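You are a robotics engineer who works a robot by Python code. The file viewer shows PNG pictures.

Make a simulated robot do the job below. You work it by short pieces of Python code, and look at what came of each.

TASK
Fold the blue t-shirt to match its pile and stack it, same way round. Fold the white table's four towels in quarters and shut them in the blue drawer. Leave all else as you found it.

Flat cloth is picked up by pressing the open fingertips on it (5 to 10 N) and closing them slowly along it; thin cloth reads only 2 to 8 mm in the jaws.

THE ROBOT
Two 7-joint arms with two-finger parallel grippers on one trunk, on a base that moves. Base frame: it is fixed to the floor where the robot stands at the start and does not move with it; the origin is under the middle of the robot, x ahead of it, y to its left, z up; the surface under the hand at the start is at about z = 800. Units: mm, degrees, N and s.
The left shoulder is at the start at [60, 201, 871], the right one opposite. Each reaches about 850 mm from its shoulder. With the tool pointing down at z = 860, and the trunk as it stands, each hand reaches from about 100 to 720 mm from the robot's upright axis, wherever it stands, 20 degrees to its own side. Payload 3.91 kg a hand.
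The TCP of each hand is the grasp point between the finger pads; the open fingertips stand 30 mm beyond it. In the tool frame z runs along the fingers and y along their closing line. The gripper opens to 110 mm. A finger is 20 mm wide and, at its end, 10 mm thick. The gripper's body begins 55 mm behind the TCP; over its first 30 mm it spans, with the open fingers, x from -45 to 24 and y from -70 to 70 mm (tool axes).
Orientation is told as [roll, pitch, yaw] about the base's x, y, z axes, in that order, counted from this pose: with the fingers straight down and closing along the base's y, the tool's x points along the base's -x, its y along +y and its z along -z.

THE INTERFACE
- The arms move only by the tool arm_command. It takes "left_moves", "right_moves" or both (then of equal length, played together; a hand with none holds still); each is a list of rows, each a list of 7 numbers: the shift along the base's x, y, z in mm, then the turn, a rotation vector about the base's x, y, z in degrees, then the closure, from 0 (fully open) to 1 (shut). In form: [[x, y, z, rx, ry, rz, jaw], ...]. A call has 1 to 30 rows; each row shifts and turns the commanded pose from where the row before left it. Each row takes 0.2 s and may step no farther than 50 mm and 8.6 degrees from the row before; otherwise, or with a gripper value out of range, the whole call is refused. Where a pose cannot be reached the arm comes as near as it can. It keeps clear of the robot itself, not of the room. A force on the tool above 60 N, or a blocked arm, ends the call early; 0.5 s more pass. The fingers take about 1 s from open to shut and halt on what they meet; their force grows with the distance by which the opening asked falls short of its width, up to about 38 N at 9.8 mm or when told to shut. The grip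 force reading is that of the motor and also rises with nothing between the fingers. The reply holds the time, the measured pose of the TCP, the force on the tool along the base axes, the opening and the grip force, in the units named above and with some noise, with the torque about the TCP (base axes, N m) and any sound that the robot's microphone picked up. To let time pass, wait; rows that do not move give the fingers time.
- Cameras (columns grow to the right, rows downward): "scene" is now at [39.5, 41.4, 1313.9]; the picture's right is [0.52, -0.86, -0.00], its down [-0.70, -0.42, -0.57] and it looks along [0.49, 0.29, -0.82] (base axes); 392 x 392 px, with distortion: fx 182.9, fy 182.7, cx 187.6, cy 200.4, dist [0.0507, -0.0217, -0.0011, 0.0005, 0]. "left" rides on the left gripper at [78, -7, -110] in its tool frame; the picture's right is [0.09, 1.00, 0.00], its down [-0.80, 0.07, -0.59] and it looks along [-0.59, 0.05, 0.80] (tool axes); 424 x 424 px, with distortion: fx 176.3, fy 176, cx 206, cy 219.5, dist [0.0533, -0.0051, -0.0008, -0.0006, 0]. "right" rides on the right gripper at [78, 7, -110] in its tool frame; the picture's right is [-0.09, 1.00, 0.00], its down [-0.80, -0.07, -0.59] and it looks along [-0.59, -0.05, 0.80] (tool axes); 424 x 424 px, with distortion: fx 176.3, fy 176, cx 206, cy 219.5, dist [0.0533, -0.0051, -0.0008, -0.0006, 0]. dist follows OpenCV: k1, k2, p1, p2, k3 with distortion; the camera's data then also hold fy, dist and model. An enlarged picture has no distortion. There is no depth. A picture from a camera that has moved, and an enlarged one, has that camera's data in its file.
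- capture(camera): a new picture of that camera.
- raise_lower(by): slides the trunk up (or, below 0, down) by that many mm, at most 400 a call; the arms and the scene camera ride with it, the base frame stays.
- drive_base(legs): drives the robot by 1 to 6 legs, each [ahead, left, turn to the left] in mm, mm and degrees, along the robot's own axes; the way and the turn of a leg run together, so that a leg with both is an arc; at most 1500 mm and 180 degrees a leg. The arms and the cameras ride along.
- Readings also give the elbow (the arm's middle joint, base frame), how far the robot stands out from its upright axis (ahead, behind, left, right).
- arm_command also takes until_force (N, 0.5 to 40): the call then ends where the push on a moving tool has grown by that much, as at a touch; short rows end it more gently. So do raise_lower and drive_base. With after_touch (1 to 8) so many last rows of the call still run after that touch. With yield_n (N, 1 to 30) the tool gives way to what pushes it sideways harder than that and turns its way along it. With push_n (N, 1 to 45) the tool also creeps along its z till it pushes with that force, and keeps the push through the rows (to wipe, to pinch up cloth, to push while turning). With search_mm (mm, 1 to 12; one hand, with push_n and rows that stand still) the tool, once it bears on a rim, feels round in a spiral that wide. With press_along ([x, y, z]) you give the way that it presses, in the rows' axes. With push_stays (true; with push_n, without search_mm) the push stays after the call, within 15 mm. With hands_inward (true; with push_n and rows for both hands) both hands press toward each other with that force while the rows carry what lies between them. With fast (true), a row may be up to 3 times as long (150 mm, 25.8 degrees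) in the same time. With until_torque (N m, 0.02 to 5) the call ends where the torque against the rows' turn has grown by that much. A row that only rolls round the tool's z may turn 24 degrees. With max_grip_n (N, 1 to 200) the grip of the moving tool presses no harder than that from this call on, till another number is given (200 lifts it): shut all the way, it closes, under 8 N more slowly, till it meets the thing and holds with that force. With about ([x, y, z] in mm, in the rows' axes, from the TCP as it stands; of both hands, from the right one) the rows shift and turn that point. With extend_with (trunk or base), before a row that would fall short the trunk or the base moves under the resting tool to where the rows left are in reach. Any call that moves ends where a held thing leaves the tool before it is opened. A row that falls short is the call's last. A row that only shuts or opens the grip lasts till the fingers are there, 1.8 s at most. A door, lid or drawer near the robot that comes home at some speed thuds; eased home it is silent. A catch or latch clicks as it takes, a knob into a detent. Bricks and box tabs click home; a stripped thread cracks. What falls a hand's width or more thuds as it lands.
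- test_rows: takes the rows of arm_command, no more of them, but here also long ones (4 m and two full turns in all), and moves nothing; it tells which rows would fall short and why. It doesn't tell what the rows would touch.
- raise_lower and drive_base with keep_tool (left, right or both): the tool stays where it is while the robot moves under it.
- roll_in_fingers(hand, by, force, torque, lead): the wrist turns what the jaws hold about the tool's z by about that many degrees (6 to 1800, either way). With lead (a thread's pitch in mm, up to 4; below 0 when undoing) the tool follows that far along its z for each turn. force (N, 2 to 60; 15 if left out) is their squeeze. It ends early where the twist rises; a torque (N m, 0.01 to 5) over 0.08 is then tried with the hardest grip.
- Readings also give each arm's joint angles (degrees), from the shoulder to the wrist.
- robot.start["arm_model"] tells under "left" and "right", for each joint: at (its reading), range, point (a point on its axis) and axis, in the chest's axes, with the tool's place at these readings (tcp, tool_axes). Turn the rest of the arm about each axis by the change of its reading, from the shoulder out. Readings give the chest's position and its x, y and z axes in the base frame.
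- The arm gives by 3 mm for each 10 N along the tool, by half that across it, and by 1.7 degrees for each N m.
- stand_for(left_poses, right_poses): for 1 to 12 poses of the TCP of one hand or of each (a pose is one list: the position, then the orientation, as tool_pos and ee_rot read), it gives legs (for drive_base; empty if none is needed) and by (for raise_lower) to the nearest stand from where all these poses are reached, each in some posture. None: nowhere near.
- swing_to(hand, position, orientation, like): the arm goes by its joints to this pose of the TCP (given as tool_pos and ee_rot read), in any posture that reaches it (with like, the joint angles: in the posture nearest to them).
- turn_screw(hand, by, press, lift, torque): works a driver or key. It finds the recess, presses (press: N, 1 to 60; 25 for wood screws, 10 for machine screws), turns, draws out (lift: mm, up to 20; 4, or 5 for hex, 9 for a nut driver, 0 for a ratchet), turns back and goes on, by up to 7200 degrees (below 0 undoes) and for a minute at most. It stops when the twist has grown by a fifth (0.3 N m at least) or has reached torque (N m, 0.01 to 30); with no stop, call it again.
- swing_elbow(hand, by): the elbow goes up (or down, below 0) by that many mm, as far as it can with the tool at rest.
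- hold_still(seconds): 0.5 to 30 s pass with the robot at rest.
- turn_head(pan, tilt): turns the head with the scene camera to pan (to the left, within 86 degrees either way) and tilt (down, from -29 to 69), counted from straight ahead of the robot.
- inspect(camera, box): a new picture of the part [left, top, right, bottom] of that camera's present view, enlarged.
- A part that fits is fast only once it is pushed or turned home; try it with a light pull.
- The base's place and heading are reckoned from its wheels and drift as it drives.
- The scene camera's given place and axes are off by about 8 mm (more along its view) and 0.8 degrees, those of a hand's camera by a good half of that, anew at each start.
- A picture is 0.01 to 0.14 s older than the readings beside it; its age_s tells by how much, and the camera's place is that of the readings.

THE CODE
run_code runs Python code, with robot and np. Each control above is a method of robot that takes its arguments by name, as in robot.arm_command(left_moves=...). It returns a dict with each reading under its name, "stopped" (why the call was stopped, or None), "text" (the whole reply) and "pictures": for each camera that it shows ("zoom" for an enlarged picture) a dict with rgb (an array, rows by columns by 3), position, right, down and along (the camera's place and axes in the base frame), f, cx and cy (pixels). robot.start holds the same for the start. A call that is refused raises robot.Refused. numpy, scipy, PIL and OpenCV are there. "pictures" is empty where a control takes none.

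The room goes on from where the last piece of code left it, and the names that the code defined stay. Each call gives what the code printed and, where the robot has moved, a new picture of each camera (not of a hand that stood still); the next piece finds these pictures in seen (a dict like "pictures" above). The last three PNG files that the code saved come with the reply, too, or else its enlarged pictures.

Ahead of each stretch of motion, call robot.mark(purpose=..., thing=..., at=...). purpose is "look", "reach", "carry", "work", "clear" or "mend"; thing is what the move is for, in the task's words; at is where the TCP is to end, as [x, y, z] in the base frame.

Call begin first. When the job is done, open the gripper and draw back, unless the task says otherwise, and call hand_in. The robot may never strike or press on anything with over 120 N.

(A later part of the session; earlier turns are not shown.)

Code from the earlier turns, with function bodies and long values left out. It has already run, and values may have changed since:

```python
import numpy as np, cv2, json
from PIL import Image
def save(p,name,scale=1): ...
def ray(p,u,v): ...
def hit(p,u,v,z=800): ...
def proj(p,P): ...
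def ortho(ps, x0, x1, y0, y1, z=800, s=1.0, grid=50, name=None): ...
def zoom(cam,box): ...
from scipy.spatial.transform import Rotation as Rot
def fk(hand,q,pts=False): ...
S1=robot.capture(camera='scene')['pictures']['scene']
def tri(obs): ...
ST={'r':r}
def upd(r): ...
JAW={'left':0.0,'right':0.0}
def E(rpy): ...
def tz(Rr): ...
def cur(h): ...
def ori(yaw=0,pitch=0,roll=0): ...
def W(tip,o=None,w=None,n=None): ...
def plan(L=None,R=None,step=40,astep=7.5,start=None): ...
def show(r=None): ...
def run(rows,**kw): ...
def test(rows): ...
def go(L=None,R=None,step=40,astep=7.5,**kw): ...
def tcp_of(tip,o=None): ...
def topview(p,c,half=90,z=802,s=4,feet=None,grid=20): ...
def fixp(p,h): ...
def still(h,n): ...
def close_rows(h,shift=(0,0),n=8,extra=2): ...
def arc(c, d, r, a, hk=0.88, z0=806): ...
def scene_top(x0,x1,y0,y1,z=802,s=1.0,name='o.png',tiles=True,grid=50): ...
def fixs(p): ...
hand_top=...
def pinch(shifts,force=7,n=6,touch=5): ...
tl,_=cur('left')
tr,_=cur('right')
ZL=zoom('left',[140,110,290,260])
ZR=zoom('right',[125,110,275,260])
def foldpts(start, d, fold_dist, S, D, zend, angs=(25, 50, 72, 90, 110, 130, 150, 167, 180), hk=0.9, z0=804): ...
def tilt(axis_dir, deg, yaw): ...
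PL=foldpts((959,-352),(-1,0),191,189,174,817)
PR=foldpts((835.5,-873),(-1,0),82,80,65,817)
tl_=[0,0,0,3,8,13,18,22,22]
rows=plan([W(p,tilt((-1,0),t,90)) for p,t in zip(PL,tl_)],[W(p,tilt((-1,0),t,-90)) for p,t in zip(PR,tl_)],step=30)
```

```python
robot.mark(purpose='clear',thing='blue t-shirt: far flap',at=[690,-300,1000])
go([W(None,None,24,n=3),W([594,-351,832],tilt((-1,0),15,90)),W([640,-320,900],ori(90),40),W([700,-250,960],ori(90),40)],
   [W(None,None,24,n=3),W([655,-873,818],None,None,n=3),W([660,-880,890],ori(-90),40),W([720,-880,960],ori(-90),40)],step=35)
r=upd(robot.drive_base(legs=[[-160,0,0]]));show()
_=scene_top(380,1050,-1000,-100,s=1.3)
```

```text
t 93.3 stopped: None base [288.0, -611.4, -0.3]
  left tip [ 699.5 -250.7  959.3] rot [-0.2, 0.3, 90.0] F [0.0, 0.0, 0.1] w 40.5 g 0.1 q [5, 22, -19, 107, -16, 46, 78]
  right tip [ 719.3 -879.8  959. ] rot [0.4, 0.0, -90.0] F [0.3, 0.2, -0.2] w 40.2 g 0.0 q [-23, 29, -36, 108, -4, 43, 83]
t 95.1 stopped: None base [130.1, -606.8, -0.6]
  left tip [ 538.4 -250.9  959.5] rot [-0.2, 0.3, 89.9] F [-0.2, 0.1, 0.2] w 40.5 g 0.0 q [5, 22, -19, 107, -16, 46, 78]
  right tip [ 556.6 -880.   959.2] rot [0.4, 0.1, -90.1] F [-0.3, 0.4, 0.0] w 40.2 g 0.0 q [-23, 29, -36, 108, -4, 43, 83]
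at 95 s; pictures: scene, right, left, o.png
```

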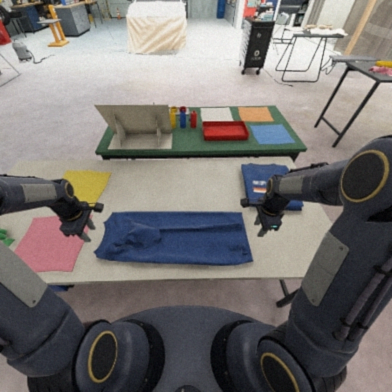

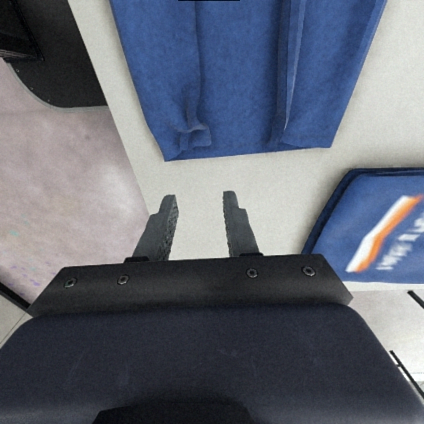

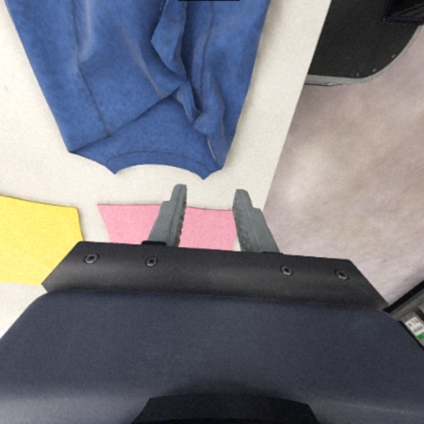

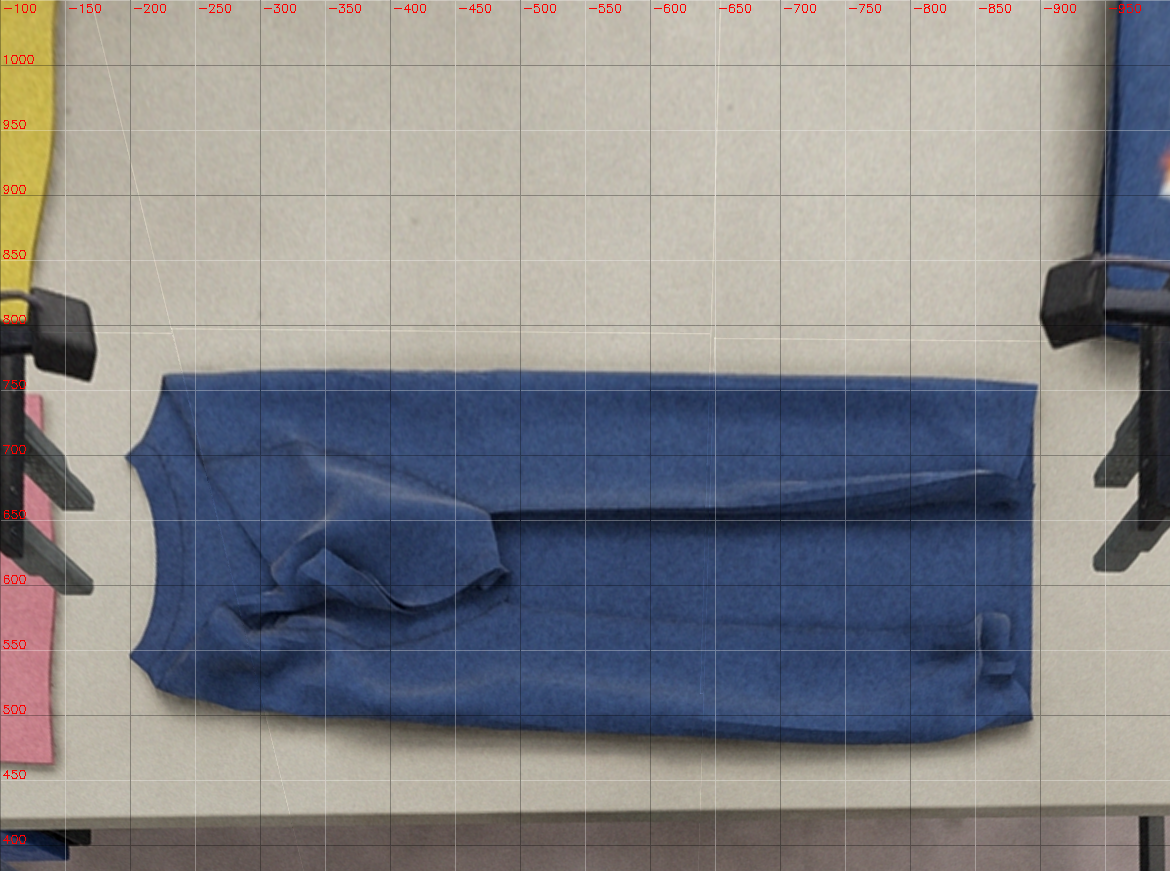

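```python
robot.mark(purpose='reach',thing='blue t-shirt: hem corners',at=[735,-866,835])
r=upd(robot.drive_base(legs=[[70,-130,0]]));show()
tl,_=cur('left');tr,_=cur('right')
Ls=[W([700,-640,945],ori(40),36),W([735,-866,855],ori(0),36)]
Rs=[W([550,-930,940],ori(-40),36),W([513,-865,855],ori(0),36)]
rows=plan(Ls,Rs)
if 'every row' in test(rows):
    run(rows);show()
    hand_top((735,-866),(513,-865),half=90,z=806,s=3.5,fl=[(735,-866,0,36)],fr=[(513,-865,0,36)])
```

```text
t 96.9 stopped: None base [200.2, -737.1, -0.8]
  left tip [ 610.5 -380.5  959.2] rot [-0.2, 0.3, 89.6] F [0.1, 0.0, -0.1] w 40.5 g 0.2 q [5, 22, -19, 107, -16, 46, 78]
  right tip [  626.5 -1009.6   958.9] rot [0.3, 0.1, -90.3] F [0.4, 0.1, 0.3] w 40.2 g 0.0 q [-23, 29, -36, 108, -4, 43, 83]
every row is in reach
t 100.2 stopped: None base [200.2, -737.2, -0.8]
  left tip [ 733.8 -867.   854.8] rot [0.1, 0.4, 0.1] F [0.0, 0.1, 0.0] w 37.5 g 0.2 q [-28, 78, 7, 55, -28, 61, 48]
  right tip [ 512.2 -865.4  855.4] rot [0.1, 0.3, 0.0] F [0.4, 0.3, 0.2] w 37.2 g 0.0 q [-30, 43, -18, 132, -29, 15, 44]
at 100 s; pictures: scene, right, left, o1.png
```

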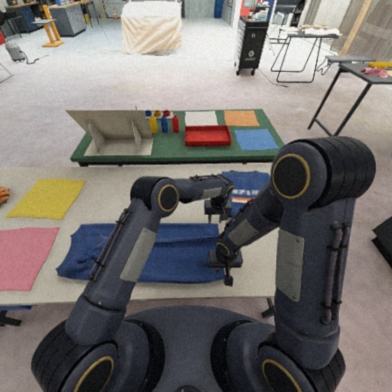

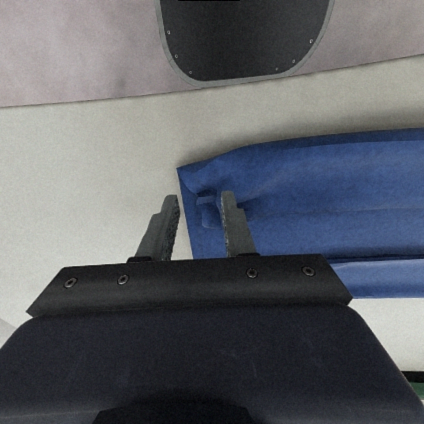

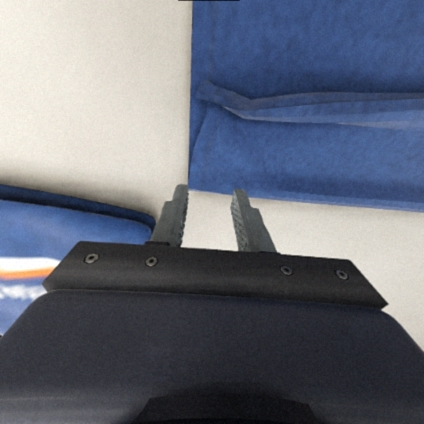

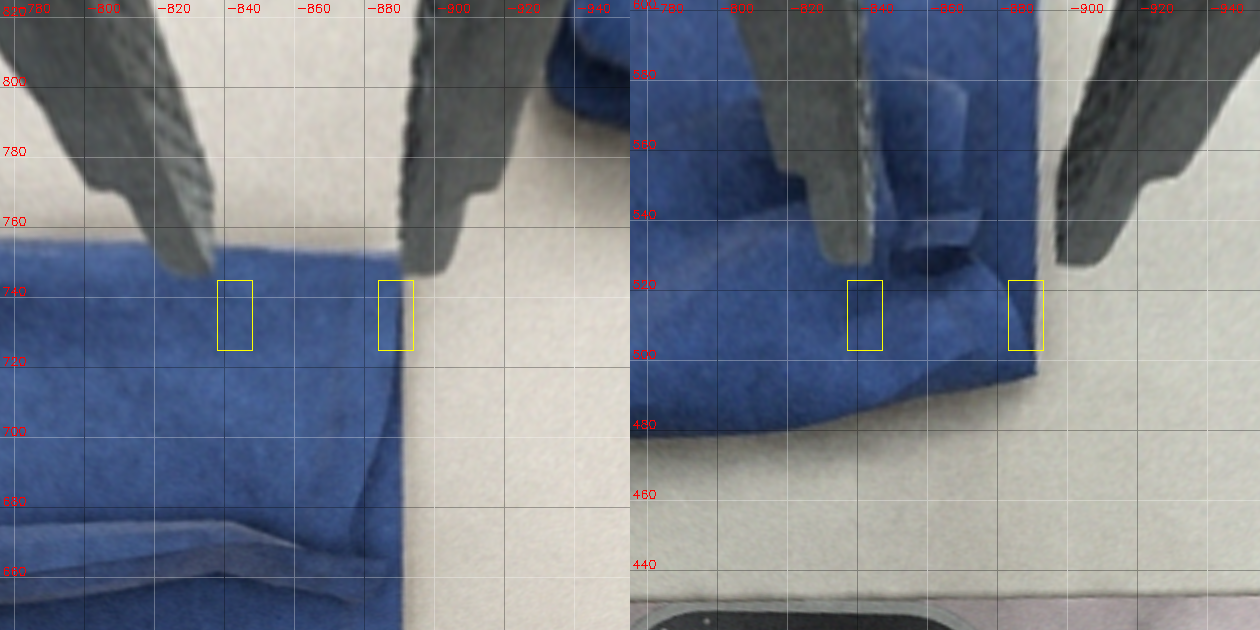

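```python
run(plan([W([736,-862,812],n=3)],[W([510,-862,812],n=3)]))
pinch({'left':(0,16),'right':(0,16)},touch=6)
robot.mark(purpose='work',thing='blue t-shirt: fold the hem up to the collar',at=[736,-245,855])
seq=[(-841,835),(-828,885),(-795,950),(-745,1015),(-690,1055)]
rows=plan([W([736,y,z],ori(0)) for y,z in seq],[W([510,y,z],ori(0)) for y,z in seq],step=32)
if 'every row' in test(rows):
    run(rows);show()
```

```text
t 105.8 stopped: None base [200.2, -737.2, -0.8]
  left tip [ 737.  -845.5  804.7] rot [0.0, -0.2, -0.1] F [-0.2, -1.4, 6.5] w 3.5 g 26.2 q [-26, 81, 5, 57, -29, 55, 47]
  right tip [ 510.3 -845.   804.4] rot [0.1, -0.1, -0.2] F [0.0, -1.6, 7.2] w 2.5 g 28.0 q [-33, 56, -20, 129, -27, 4, 47]
every row is in reach
t 109.5 stopped: None base [200.2, -737.2, -0.8]
  left tip [ 736.4 -689.3 1052. ] rot [-0.1, 0.4, 0.0] F [-0.1, 0.1, -0.2] w 3.2 g 24.9 q [-18, 44, 7, 72, -24, 74, 33]
  right tip [ 510.8 -689.2 1052.9] rot [0.1, -0.1, 0.3] F [0.4, 0.3, -0.6] w 2.5 g 26.9 q [-54, 30, -5, 106, -12, 60, 56]
at 110 s; pictures: scene, right, left
```

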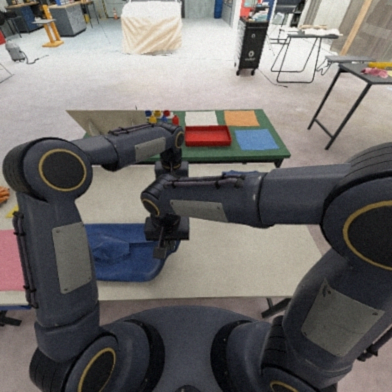

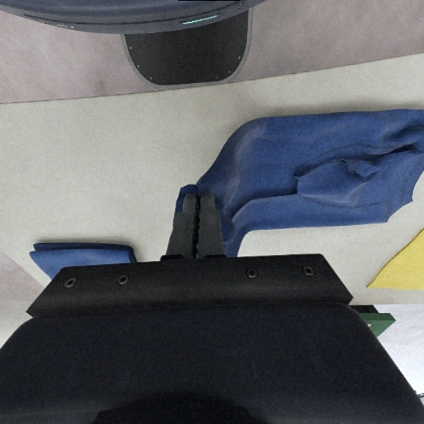

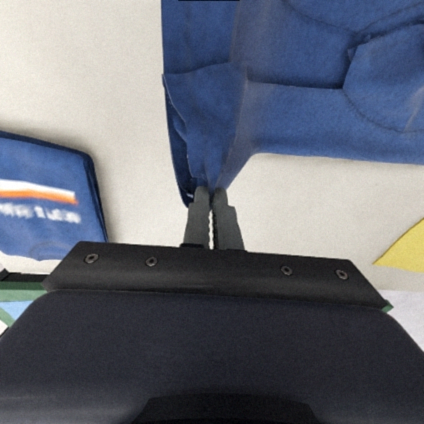

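```python
r=upd(robot.drive_base(legs=[[-4,280,0]]));show()
hand_top((680,-450),(560,-450),half=260,z=806,s=1.2)
```

```text
t 112.0 stopped: None base [196.5, -458.9, -1.2]
  left tip [ 736.6 -415.1 1051.9] rot [-0.1, 0.4, -0.4] F [-0.1, 0.1, -0.3] w 3.2 g 24.8 q [-18, 44, 7, 72, -24, 74, 33]
  right tip [ 510.9 -413.5 1052.9] rot [0.1, -0.1, -0.1] F [0.4, 0.1, -0.3] w 2.5 g 27.4 q [-54, 30, -5, 106, -12, 60, 56]
at 113 s; pictures: scene, right, left, o1.png
```

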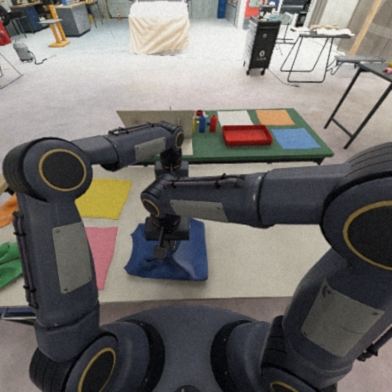

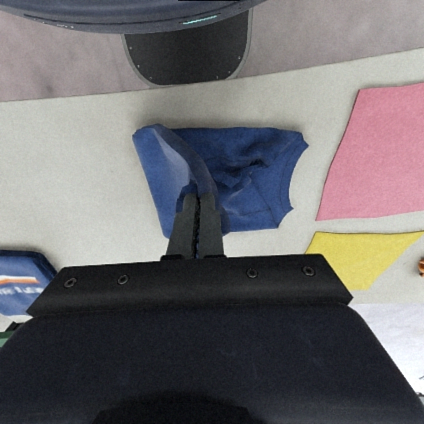

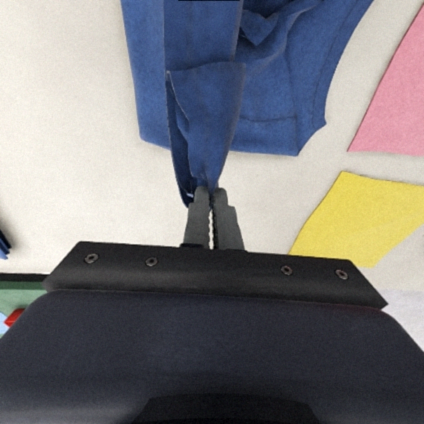

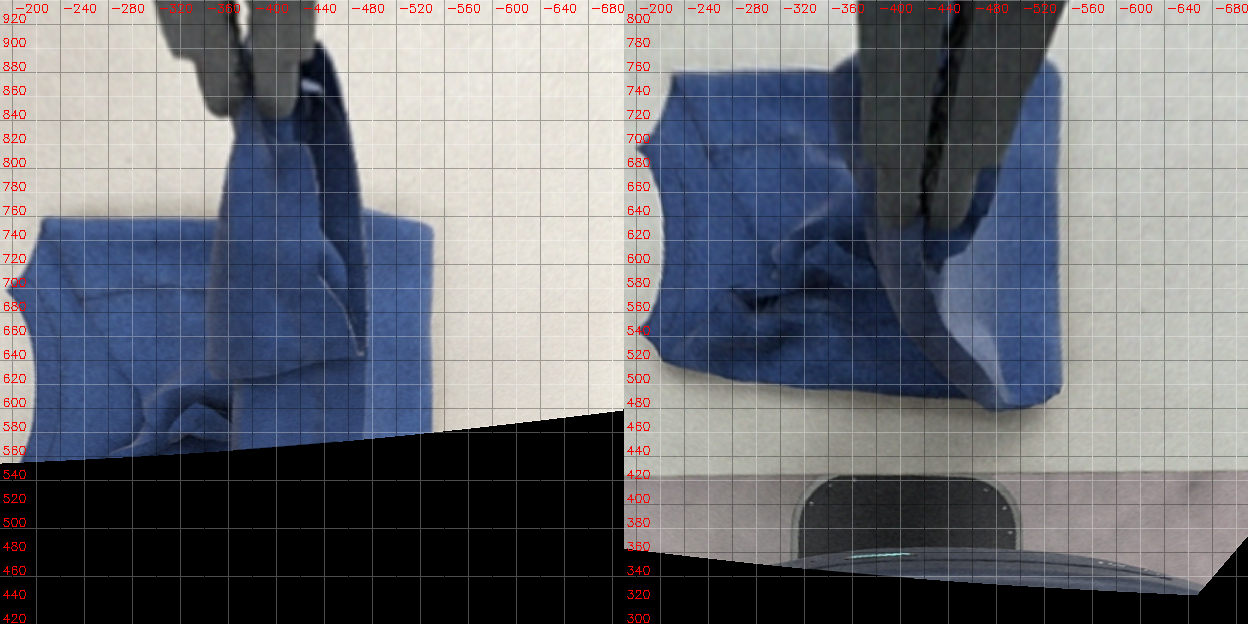

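```python
seq=[(-362,1012,5,2),(-312,958,12,4),(-274,898,18,6),(-257,850,22,7),(-253,826,22,7)]
rows=plan([W([736+dx,y,z],tilt((0,1),t,0)) for y,z,t,dx in seq],[W([511+dx,y,z],tilt((0,1),t,0)) for y,z,t,dx in seq],step=30)
if 'every row' in test(rows):
    run(rows);show()
    hand_top((680,-380),(560,-380),half=210,z=815,s=1.5)
```

```text
every row is in reach
t 116.2 stopped: None base [196.5, -458.8, -1.2]
  left tip [ 743.1 -252.4  826.1] rot [-21.9, -0.2, -0.2] F [-0.2, 0.1, 0.3] w 3.2 g 25.3 q [22, 56, 13, 81, -12, 44, -5]
  right tip [ 517.7 -253.6  826.3] rot [-21.8, 0.1, -0.2] F [0.3, 0.3, -0.5] w 2.5 g 26.9 q [-64, 87, -6, 59, -14, 72, 69]
at 117 s; pictures: scene, right, left, o1.png
```

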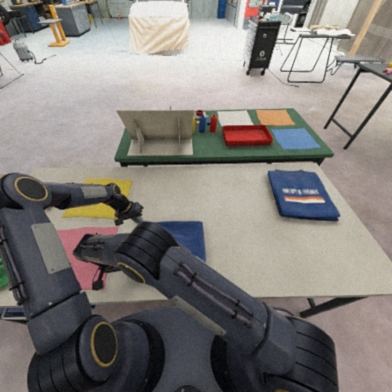

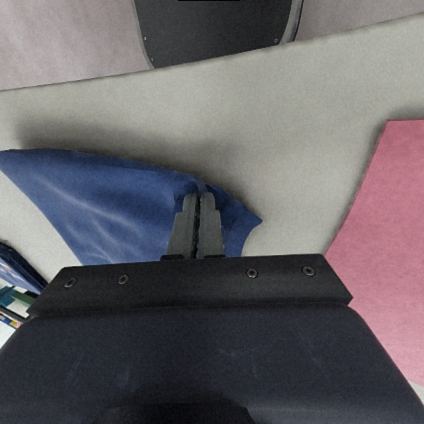

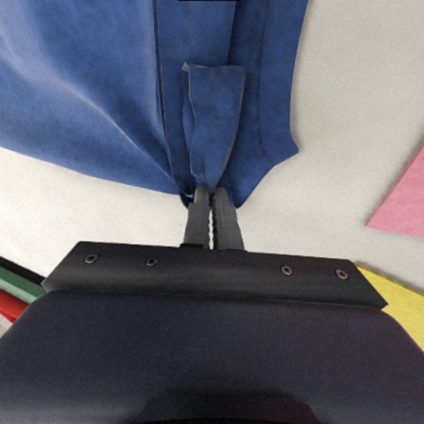

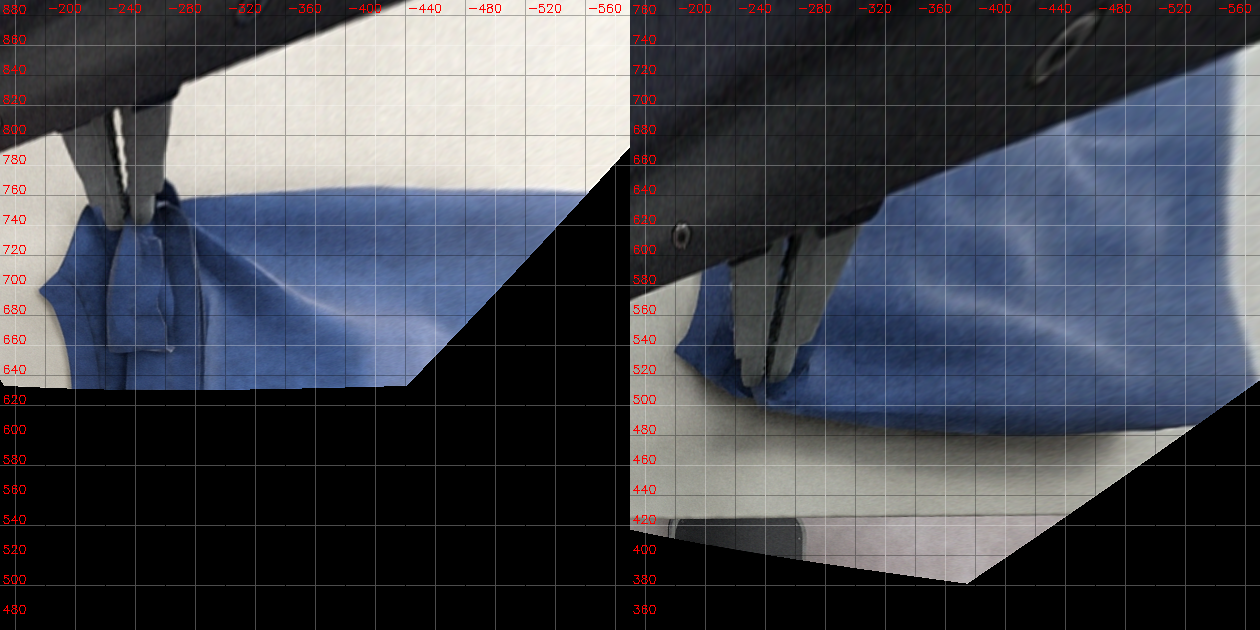

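```python
_=scene_top(400,1200,-1300,-150,z=815,s=1.0)
```

```text
at 117 s; pictures: o.png
```

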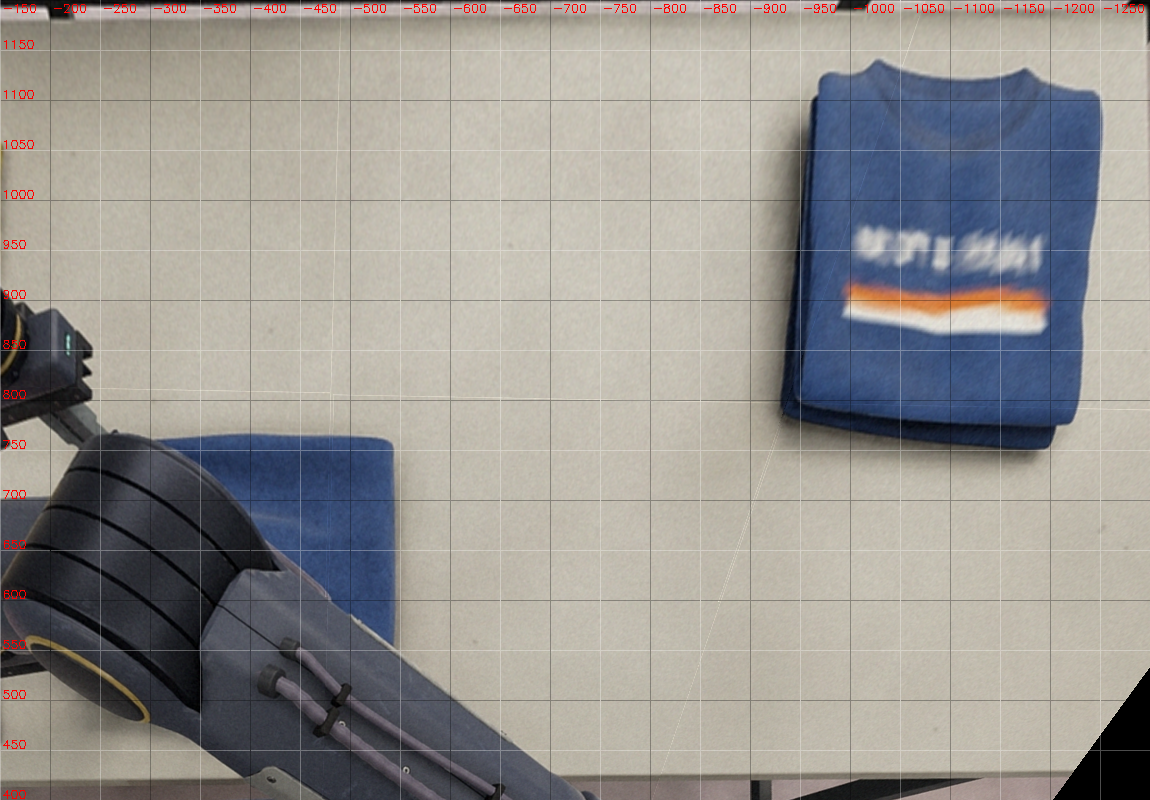

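```python
robot.mark(purpose='clear',thing='blue t-shirt: hem',at=[740,-250,915])
run(plan([W(None,None,26,n=2),W([743,-240,850]),W([740,-280,895],tilt((0,1),12,0),44)],
         [W(None,None,26,n=2),W([518,-241,850]),W([519,-280,895],tilt((0,1),12,0),44)]))
robot.mark(purpose='reach',thing='folded blue t-shirt',at=[730,-540,840])
oS=tilt((0,-1),20,0)
go([W([730,-535,880],oS,44)],[W([522,-535,880],oS,44)])
hand_top((700,-480),(560,-480),half=130,z=812,s=2.4,fl=[(730,-530,0,41)],fr=[(522,-530,0,41)])
_=scene_top(400,850,-650,-120,z=815,s=1.6)
```

```text
t 126.5 stopped: None base [196.5, -458.8, -1.2]
  left tip [ 730.9 -535.8  880.3] rot [20.0, 0.2, -0.2] F [0.3, -0.2, 0.1] w 44.2 g 0.0 q [-36, 79, -6, 51, -27, 76, 48]
  right tip [ 521.8 -535.7  879.4] rot [20.1, 0.0, -0.1] F [0.7, 0.2, 0.6] w 44.5 g 0.2 q [-3, 37, 7, 131, -20, 13, 27]
at 127 s; pictures: scene, right, left, o1.png, o.png
```

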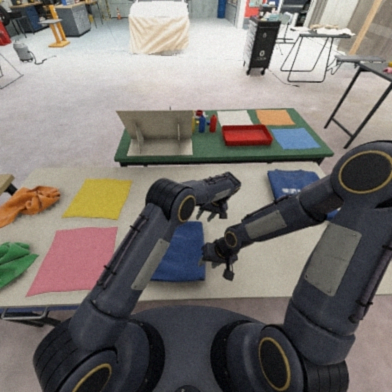

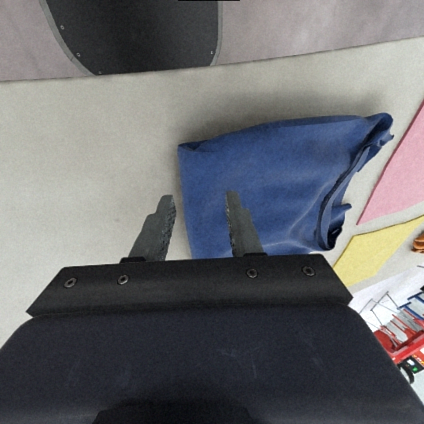

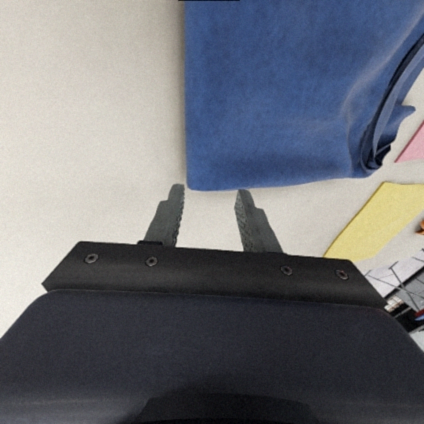

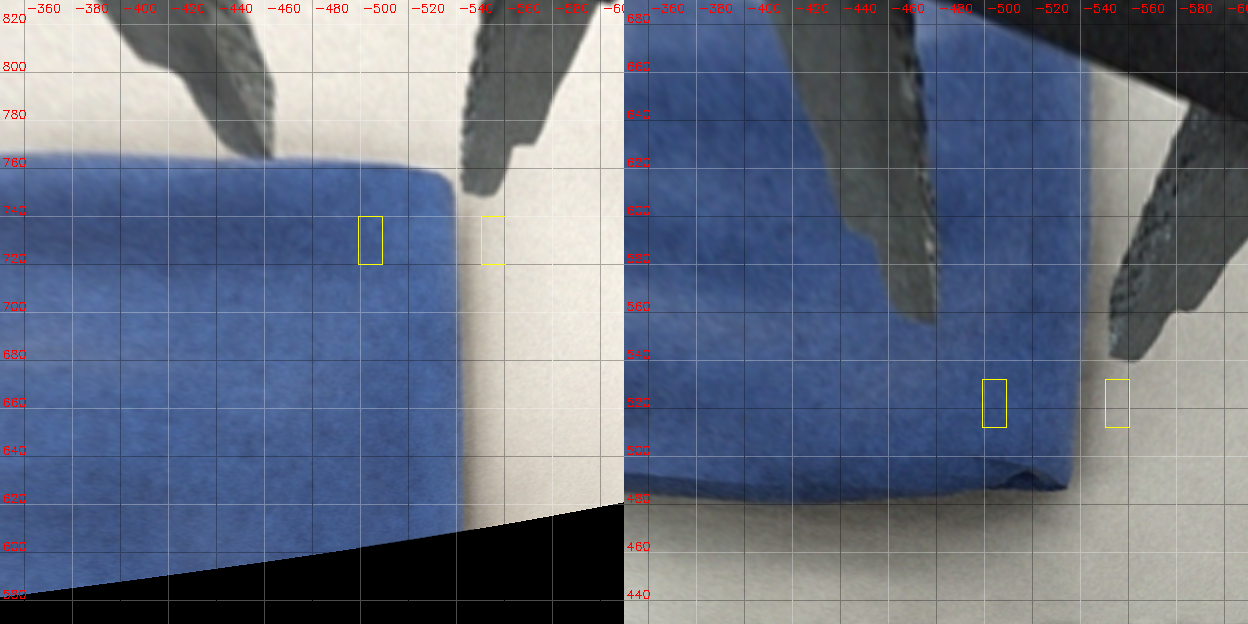

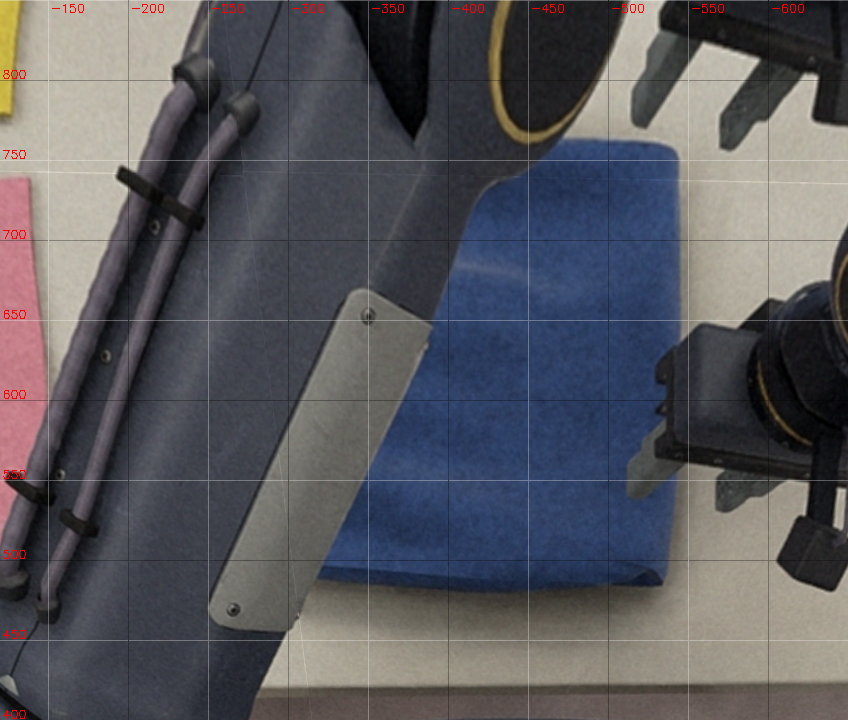

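```python
def close_rows(h,shift=(0,0),n=8,extra=2):
    w0=110*(1-JAW[h]);rows=[];s=list(shift)+[0]*(3-len(shift))
    for i in range(1,n+1):
        rows.append([s[0]/n,s[1]/n,s[2]/n,0,0,0,float(min(1,1-w0*(1-i/n)/110))])
    rows+= [[0,0,0,0,0,0,1.0] for _ in range(extra)]
    return rows
run(plan([W([728,-526,818],oS,n=3)],[W([520,-525,818],oS,n=3)]))
pinch({'left':(0,8,-4),'right':(0,8,-4)},touch=5,n=8,force=6)
robot.mark(purpose='carry',thing='folded blue t-shirt, onto its pile',at=[790,-990,870])
tl,_=cur('left');tr,_=cur('right')
go([W(tl+[0,10,50],tilt((0,-1),15,0),n=4)],[W(tr+[0,10,50],tilt((0,-1),15,0),n=4)])
ZL=zoom('left',[120,90,300,270]);ZR=zoom('right',[110,90,290,270])
Image.fromarray(np.hstack([ZL['rgb'],ZR['rgb']]).astype(np.uint8)).resize((1272,636)).save('z2.png')
```

```text
t 130.9 stopped: None base [196.5, -458.8, -1.2]
  left tip [ 727.4 -514.4  806.2] rot [20.4, -0.3, 0.4] F [-0.3, -1.2, 5.7] w 7.2 g 31.1 q [-34, 84, -8, 54, -28, 68, 50]
  right tip [ 520.6 -514.3  811.6] rot [20.3, 0.1, 0.0] F [0.5, 0.9, 9.7] w 8.0 g 31.1 q [-8, 53, 0, 128, -20, 0, 28]
t 132.4 stopped: None base [196.5, -458.8, -1.2]
  left tip [ 727.2 -503.6  854. ] rot [14.9, 0.0, 0.0] F [0.0, -0.3, -0.2] w 6.8 g 29.2 q [-32, 74, -6, 63, -27, 64, 47]
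  right tip [ 520.4 -504.6  859.5] rot [15.1, 0.2, 0.0] F [0.7, 0.3, 0.1] w 7.8 g 30.1 q [-20, 44, -3, 128, -16, 10, 33]
at 133 s; pictures: scene, right, left, z2.png
```

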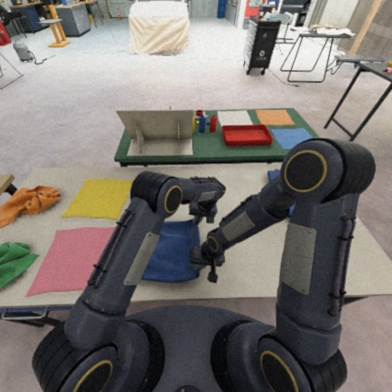

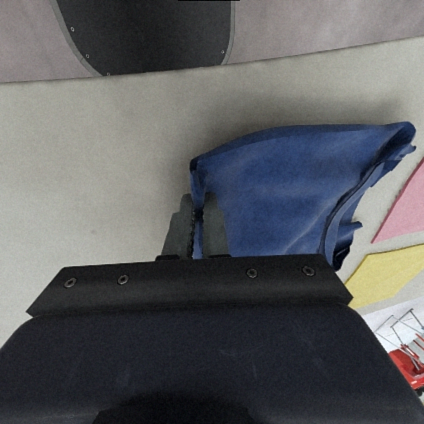

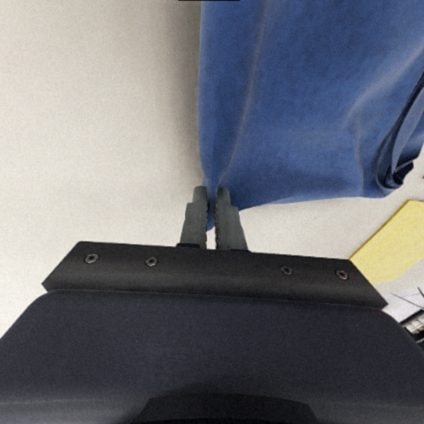

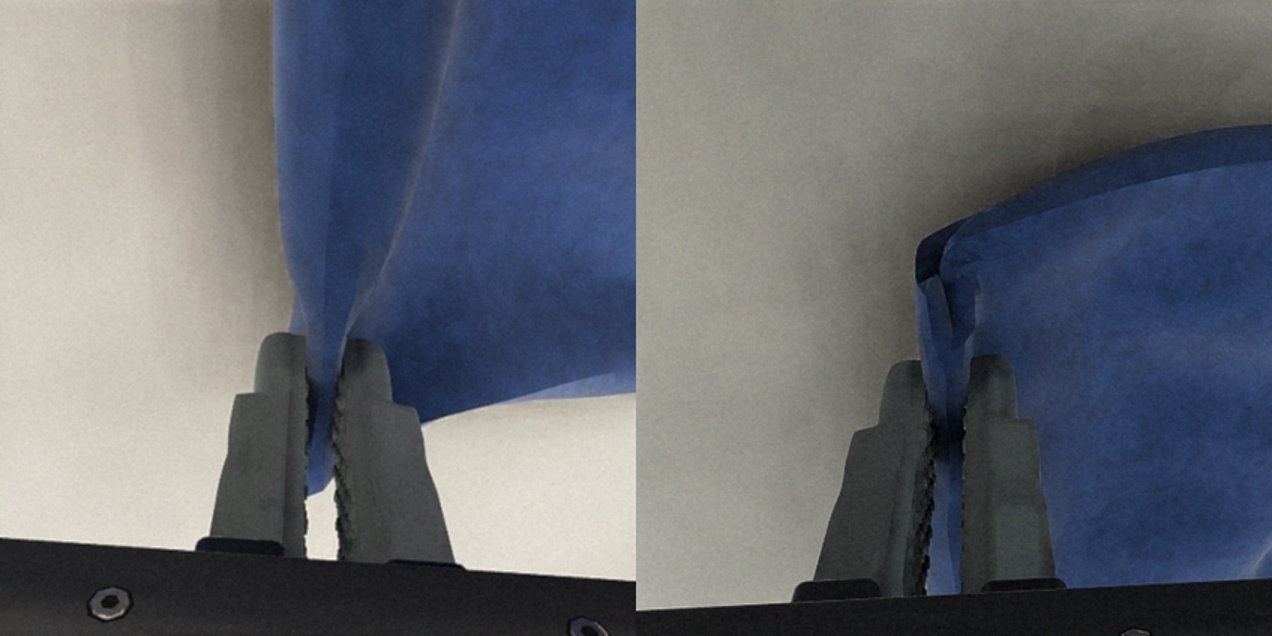

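```python
def pair(mid,phi,t,half=103.4,w=None):
    Rz=Rot.from_euler('z',phi,degrees=True);o=Rz*tilt((0,1),t,0);d=Rz.apply([half,0,0])
    return W(np.array(mid)+d,o,w),W(np.array(mid)-d,o,w)
seq=[((624,-480,950),0,-8),((626,-455,1060),0,0),((635,-450,1150),3,5),((660,-470,1195),20,12),((705,-510,1210),45,22),((755,-555,1215),68,32),((800,-595,1215),87,40)]
P=[pair(*s) for s in seq]
rows=plan([p[0] for p in P],[p[1] for p in P],step=32,astep=6)
print(len(rows['left']))
if 'every row' in test(rows):
    run(rows);show()
```

```text
29
every row is in reach
t 141.8 stopped: None base [196.5, -458.8, -1.2]
  left tip [ 805.9 -492.1 1215.4] rot [-40.2, 0.1, 86.9] F [-0.5, 2.1, 0.2] w 6.2 g 27.1 q [-51, 37, -24, 72, -27, 50, 129]
  right tip [ 794.6 -697.6 1215.1] rot [-40.3, 0.1, 87.2] F [0.0, 0.0, -1.7] w 7.2 g 28.4 q [-15, 15, -5, 86, -33, 44, -68]
at 142 s; pictures: scene, right, left
```

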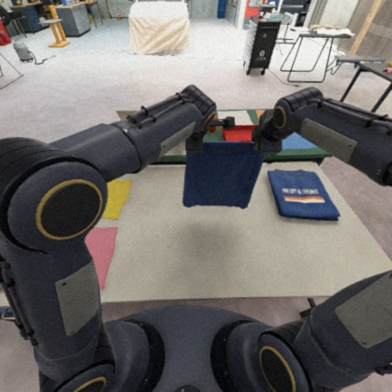

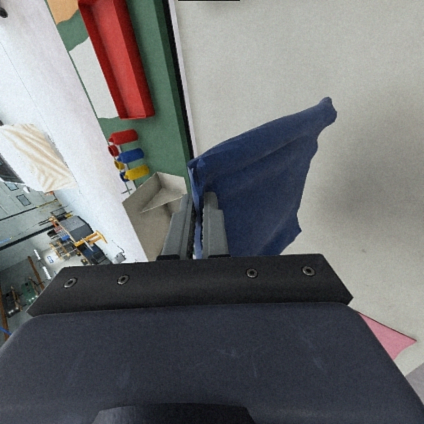

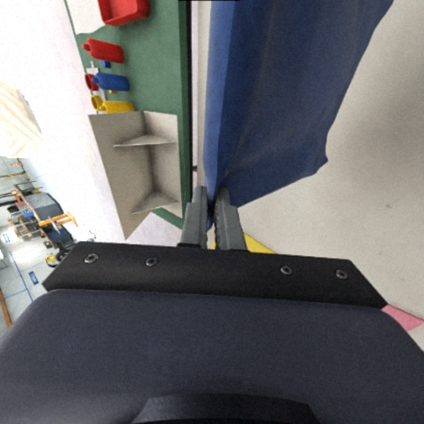

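```python
ZS=zoom('scene',[165,120,275,230]);save(ZS,'z1.png',2)
ZR=zoom('right',[170,70,360,260]);save(ZR,'z2.png',2)
Sx=fixs(seen['scene']);Rx=fixp(seen['right'],'right');Lx=fixp(seen['left'],'left')
print('right bottom corner',tri([(Sx,246,207),(Rx,332,102)]))
print('left bottom corner',tri([(Sx,184,205),(Lx,326,165)]))
print('left bottom corner R',tri([(Sx,184,205),(Rx,301,232)]))
_=scene_top(700,1200,-1300,-850,z=826,s=1.8)
```

```text
right bottom corner (array([ 767.5, -736.3,  914.8]), [array([-0.1, -0.1]), array([ 0.4, -0.4])])
left bottom corner (array([ 763.1, -464.3,  936.4]), [array([1.7, 0.7]), array([-3.6,  4. ])])
left bottom corner R (array([ 772. , -461.2,  918.6]), [array([1. , 1.6]), array([-3.3,  1.6])])
at 144 s; pictures: z1.png, z2.png, o.png
```

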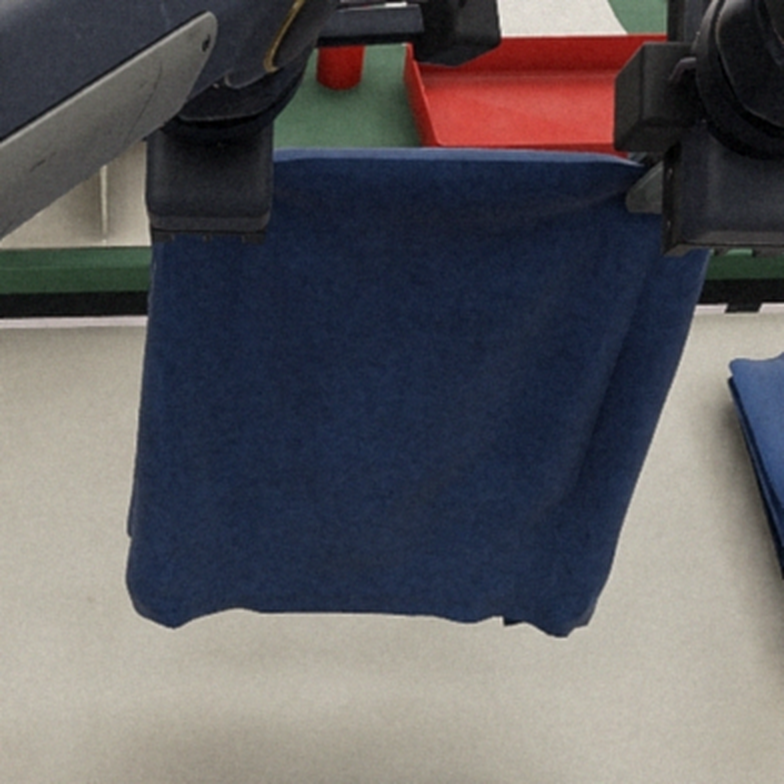

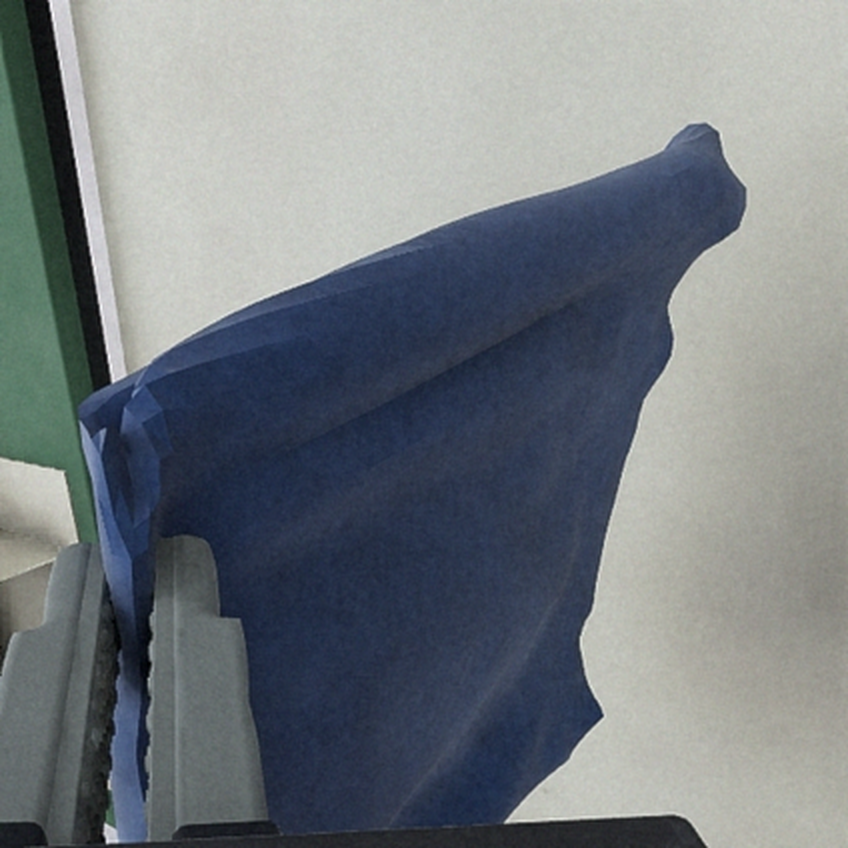

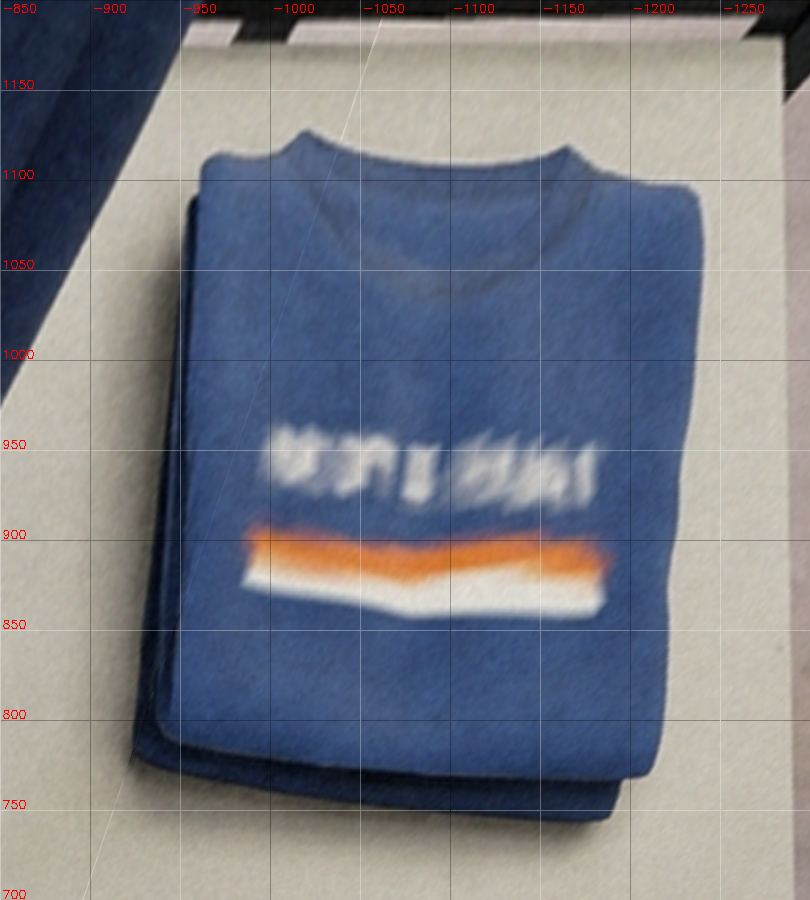

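```python
def drive_to(x,y,hd=None,**kw):
    bx,by,bh=ST['r']['robot x, y, heading'];h=np.radians(bh);dx,dy=x-bx,y-by
    leg=[float(dx*np.cos(h)+dy*np.sin(h)),float(-dx*np.sin(h)+dy*np.cos(h)),0.0 if hd is None else float(hd-bh)]
    r=upd(robot.drive_base(legs=[leg],**kw));show(r);return r
print('leg foot',hit(Sx,*[288,290],z=0) if False else '', hit(fixs(S1),276,296,z=0).round())
r=upd(robot.raise_lower(by=22))
drive_to(375,-935)
_=scene_top(700,1200,-1300,-850,z=826,s=1.8)
```

```text
leg foot  [  476. -1293.     0.]
t 148.2 stopped: None base [369.4, -947.5, -2.0]
  left tip [ 978.5 -994.4 1237.1] rot [-40.2, 0.0, 85.5] F [-0.5, 2.2, 0.4] w 6.2 g 27.2 q [-51, 37, -24, 72, -27, 50, 128]
  right tip [  962.4 -1200.2  1236.3] rot [-40.3, 0.1, 85.8] F [0.2, -0.4, -1.5] w 7.2 g 28.7 q [-15, 15, -5, 86, -33, 44, -68]
at 149 s; pictures: scene, right, left, o.png
```

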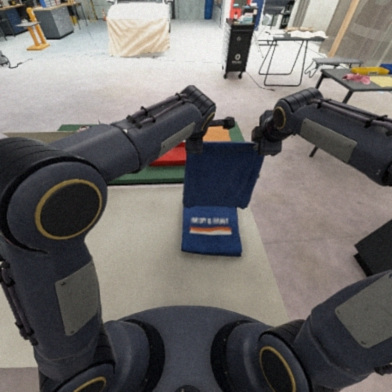

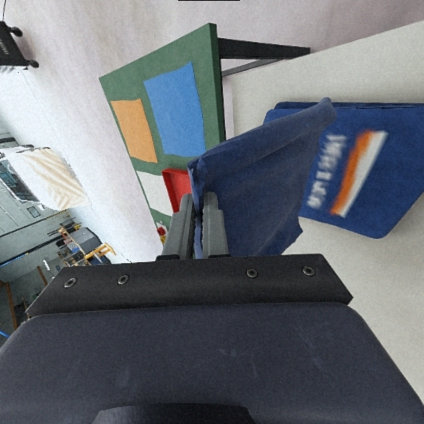

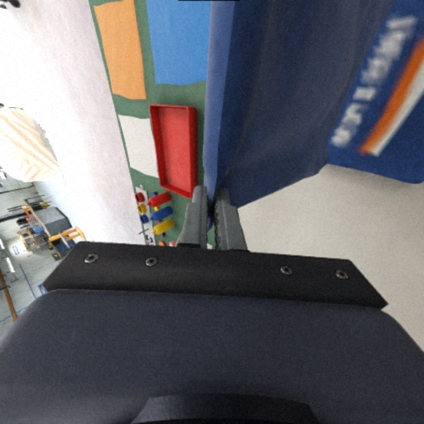

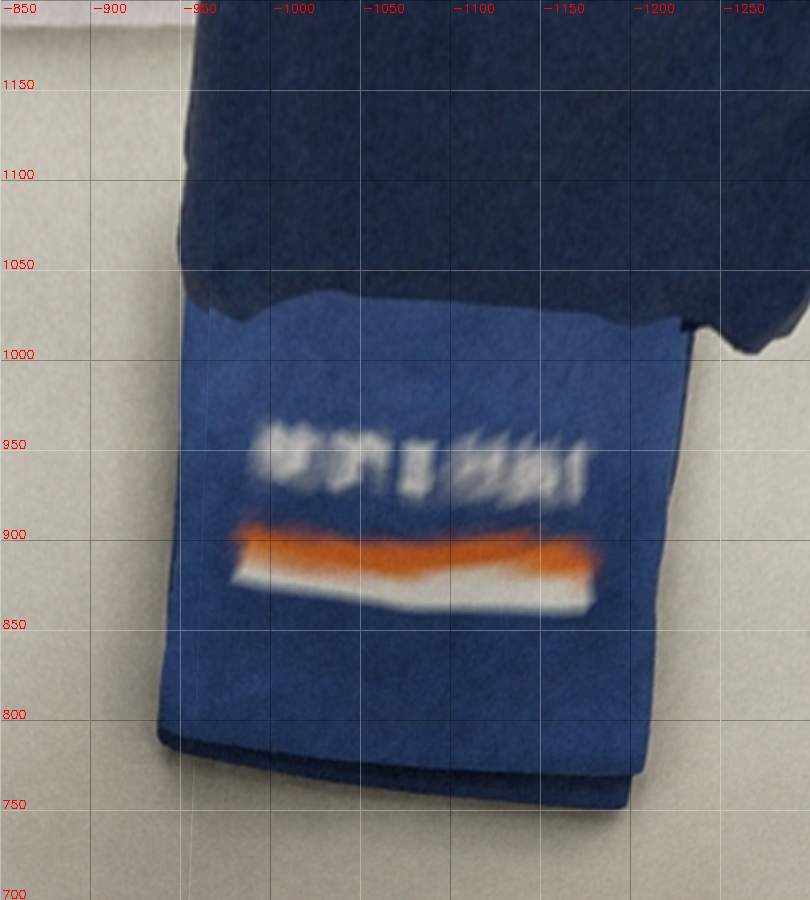

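```python
PO=np.array([775.,-1071.]);PU=np.array([np.cos(np.radians(-4.5)),np.sin(np.radians(-4.5))])
def pp(s,z,t,w=None):
    xy=PO+PU*s
    return pair((xy[0],xy[1],z),85.5,t,w=w)
seq1=[(300,1215,48),(385,1172,55)]
seq2=[(372,1139,55),(320,1124,52),(260,1087,48),(186,1026,45),(110,947,42),(60,887,40),(32,852,40)]
P=[pp(*s) for s in seq1+seq2]
t=test(plan([p[0] for p in P],[p[1] for p in P],step=40))
if 'every row' in t:
    P=[pp(*s) for s in seq1]
    go([p[0] for p in P],[p[1] for p in P],step=22)
    save(zoom('scene',[160,115,280,235]),'z1.png',2); save(zoom('right',[150,30,380,260]),'z2.png',2)
```

```text
every row is in reach
t 151.7 stopped: None base [369.4, -947.5, -2.0]
  left tip [1166.5 -998.  1171.6] rot [-55.0, -0.1, 85.5] F [-0.8, 2.7, 0.9] w 6.2 g 27.1 q [-34, 63, -25, 44, -25, 32, 125]
  right tip [ 1149.9 -1203.8  1172.3] rot [-54.9, 0.3, 85.4] F [0.4, -0.2, -2.0] w 7.2 g 28.4 q [-9, 44, -7, 62, -36, 23, -66]
at 152 s; pictures: scene, right, left, z1.png, z2.png
```

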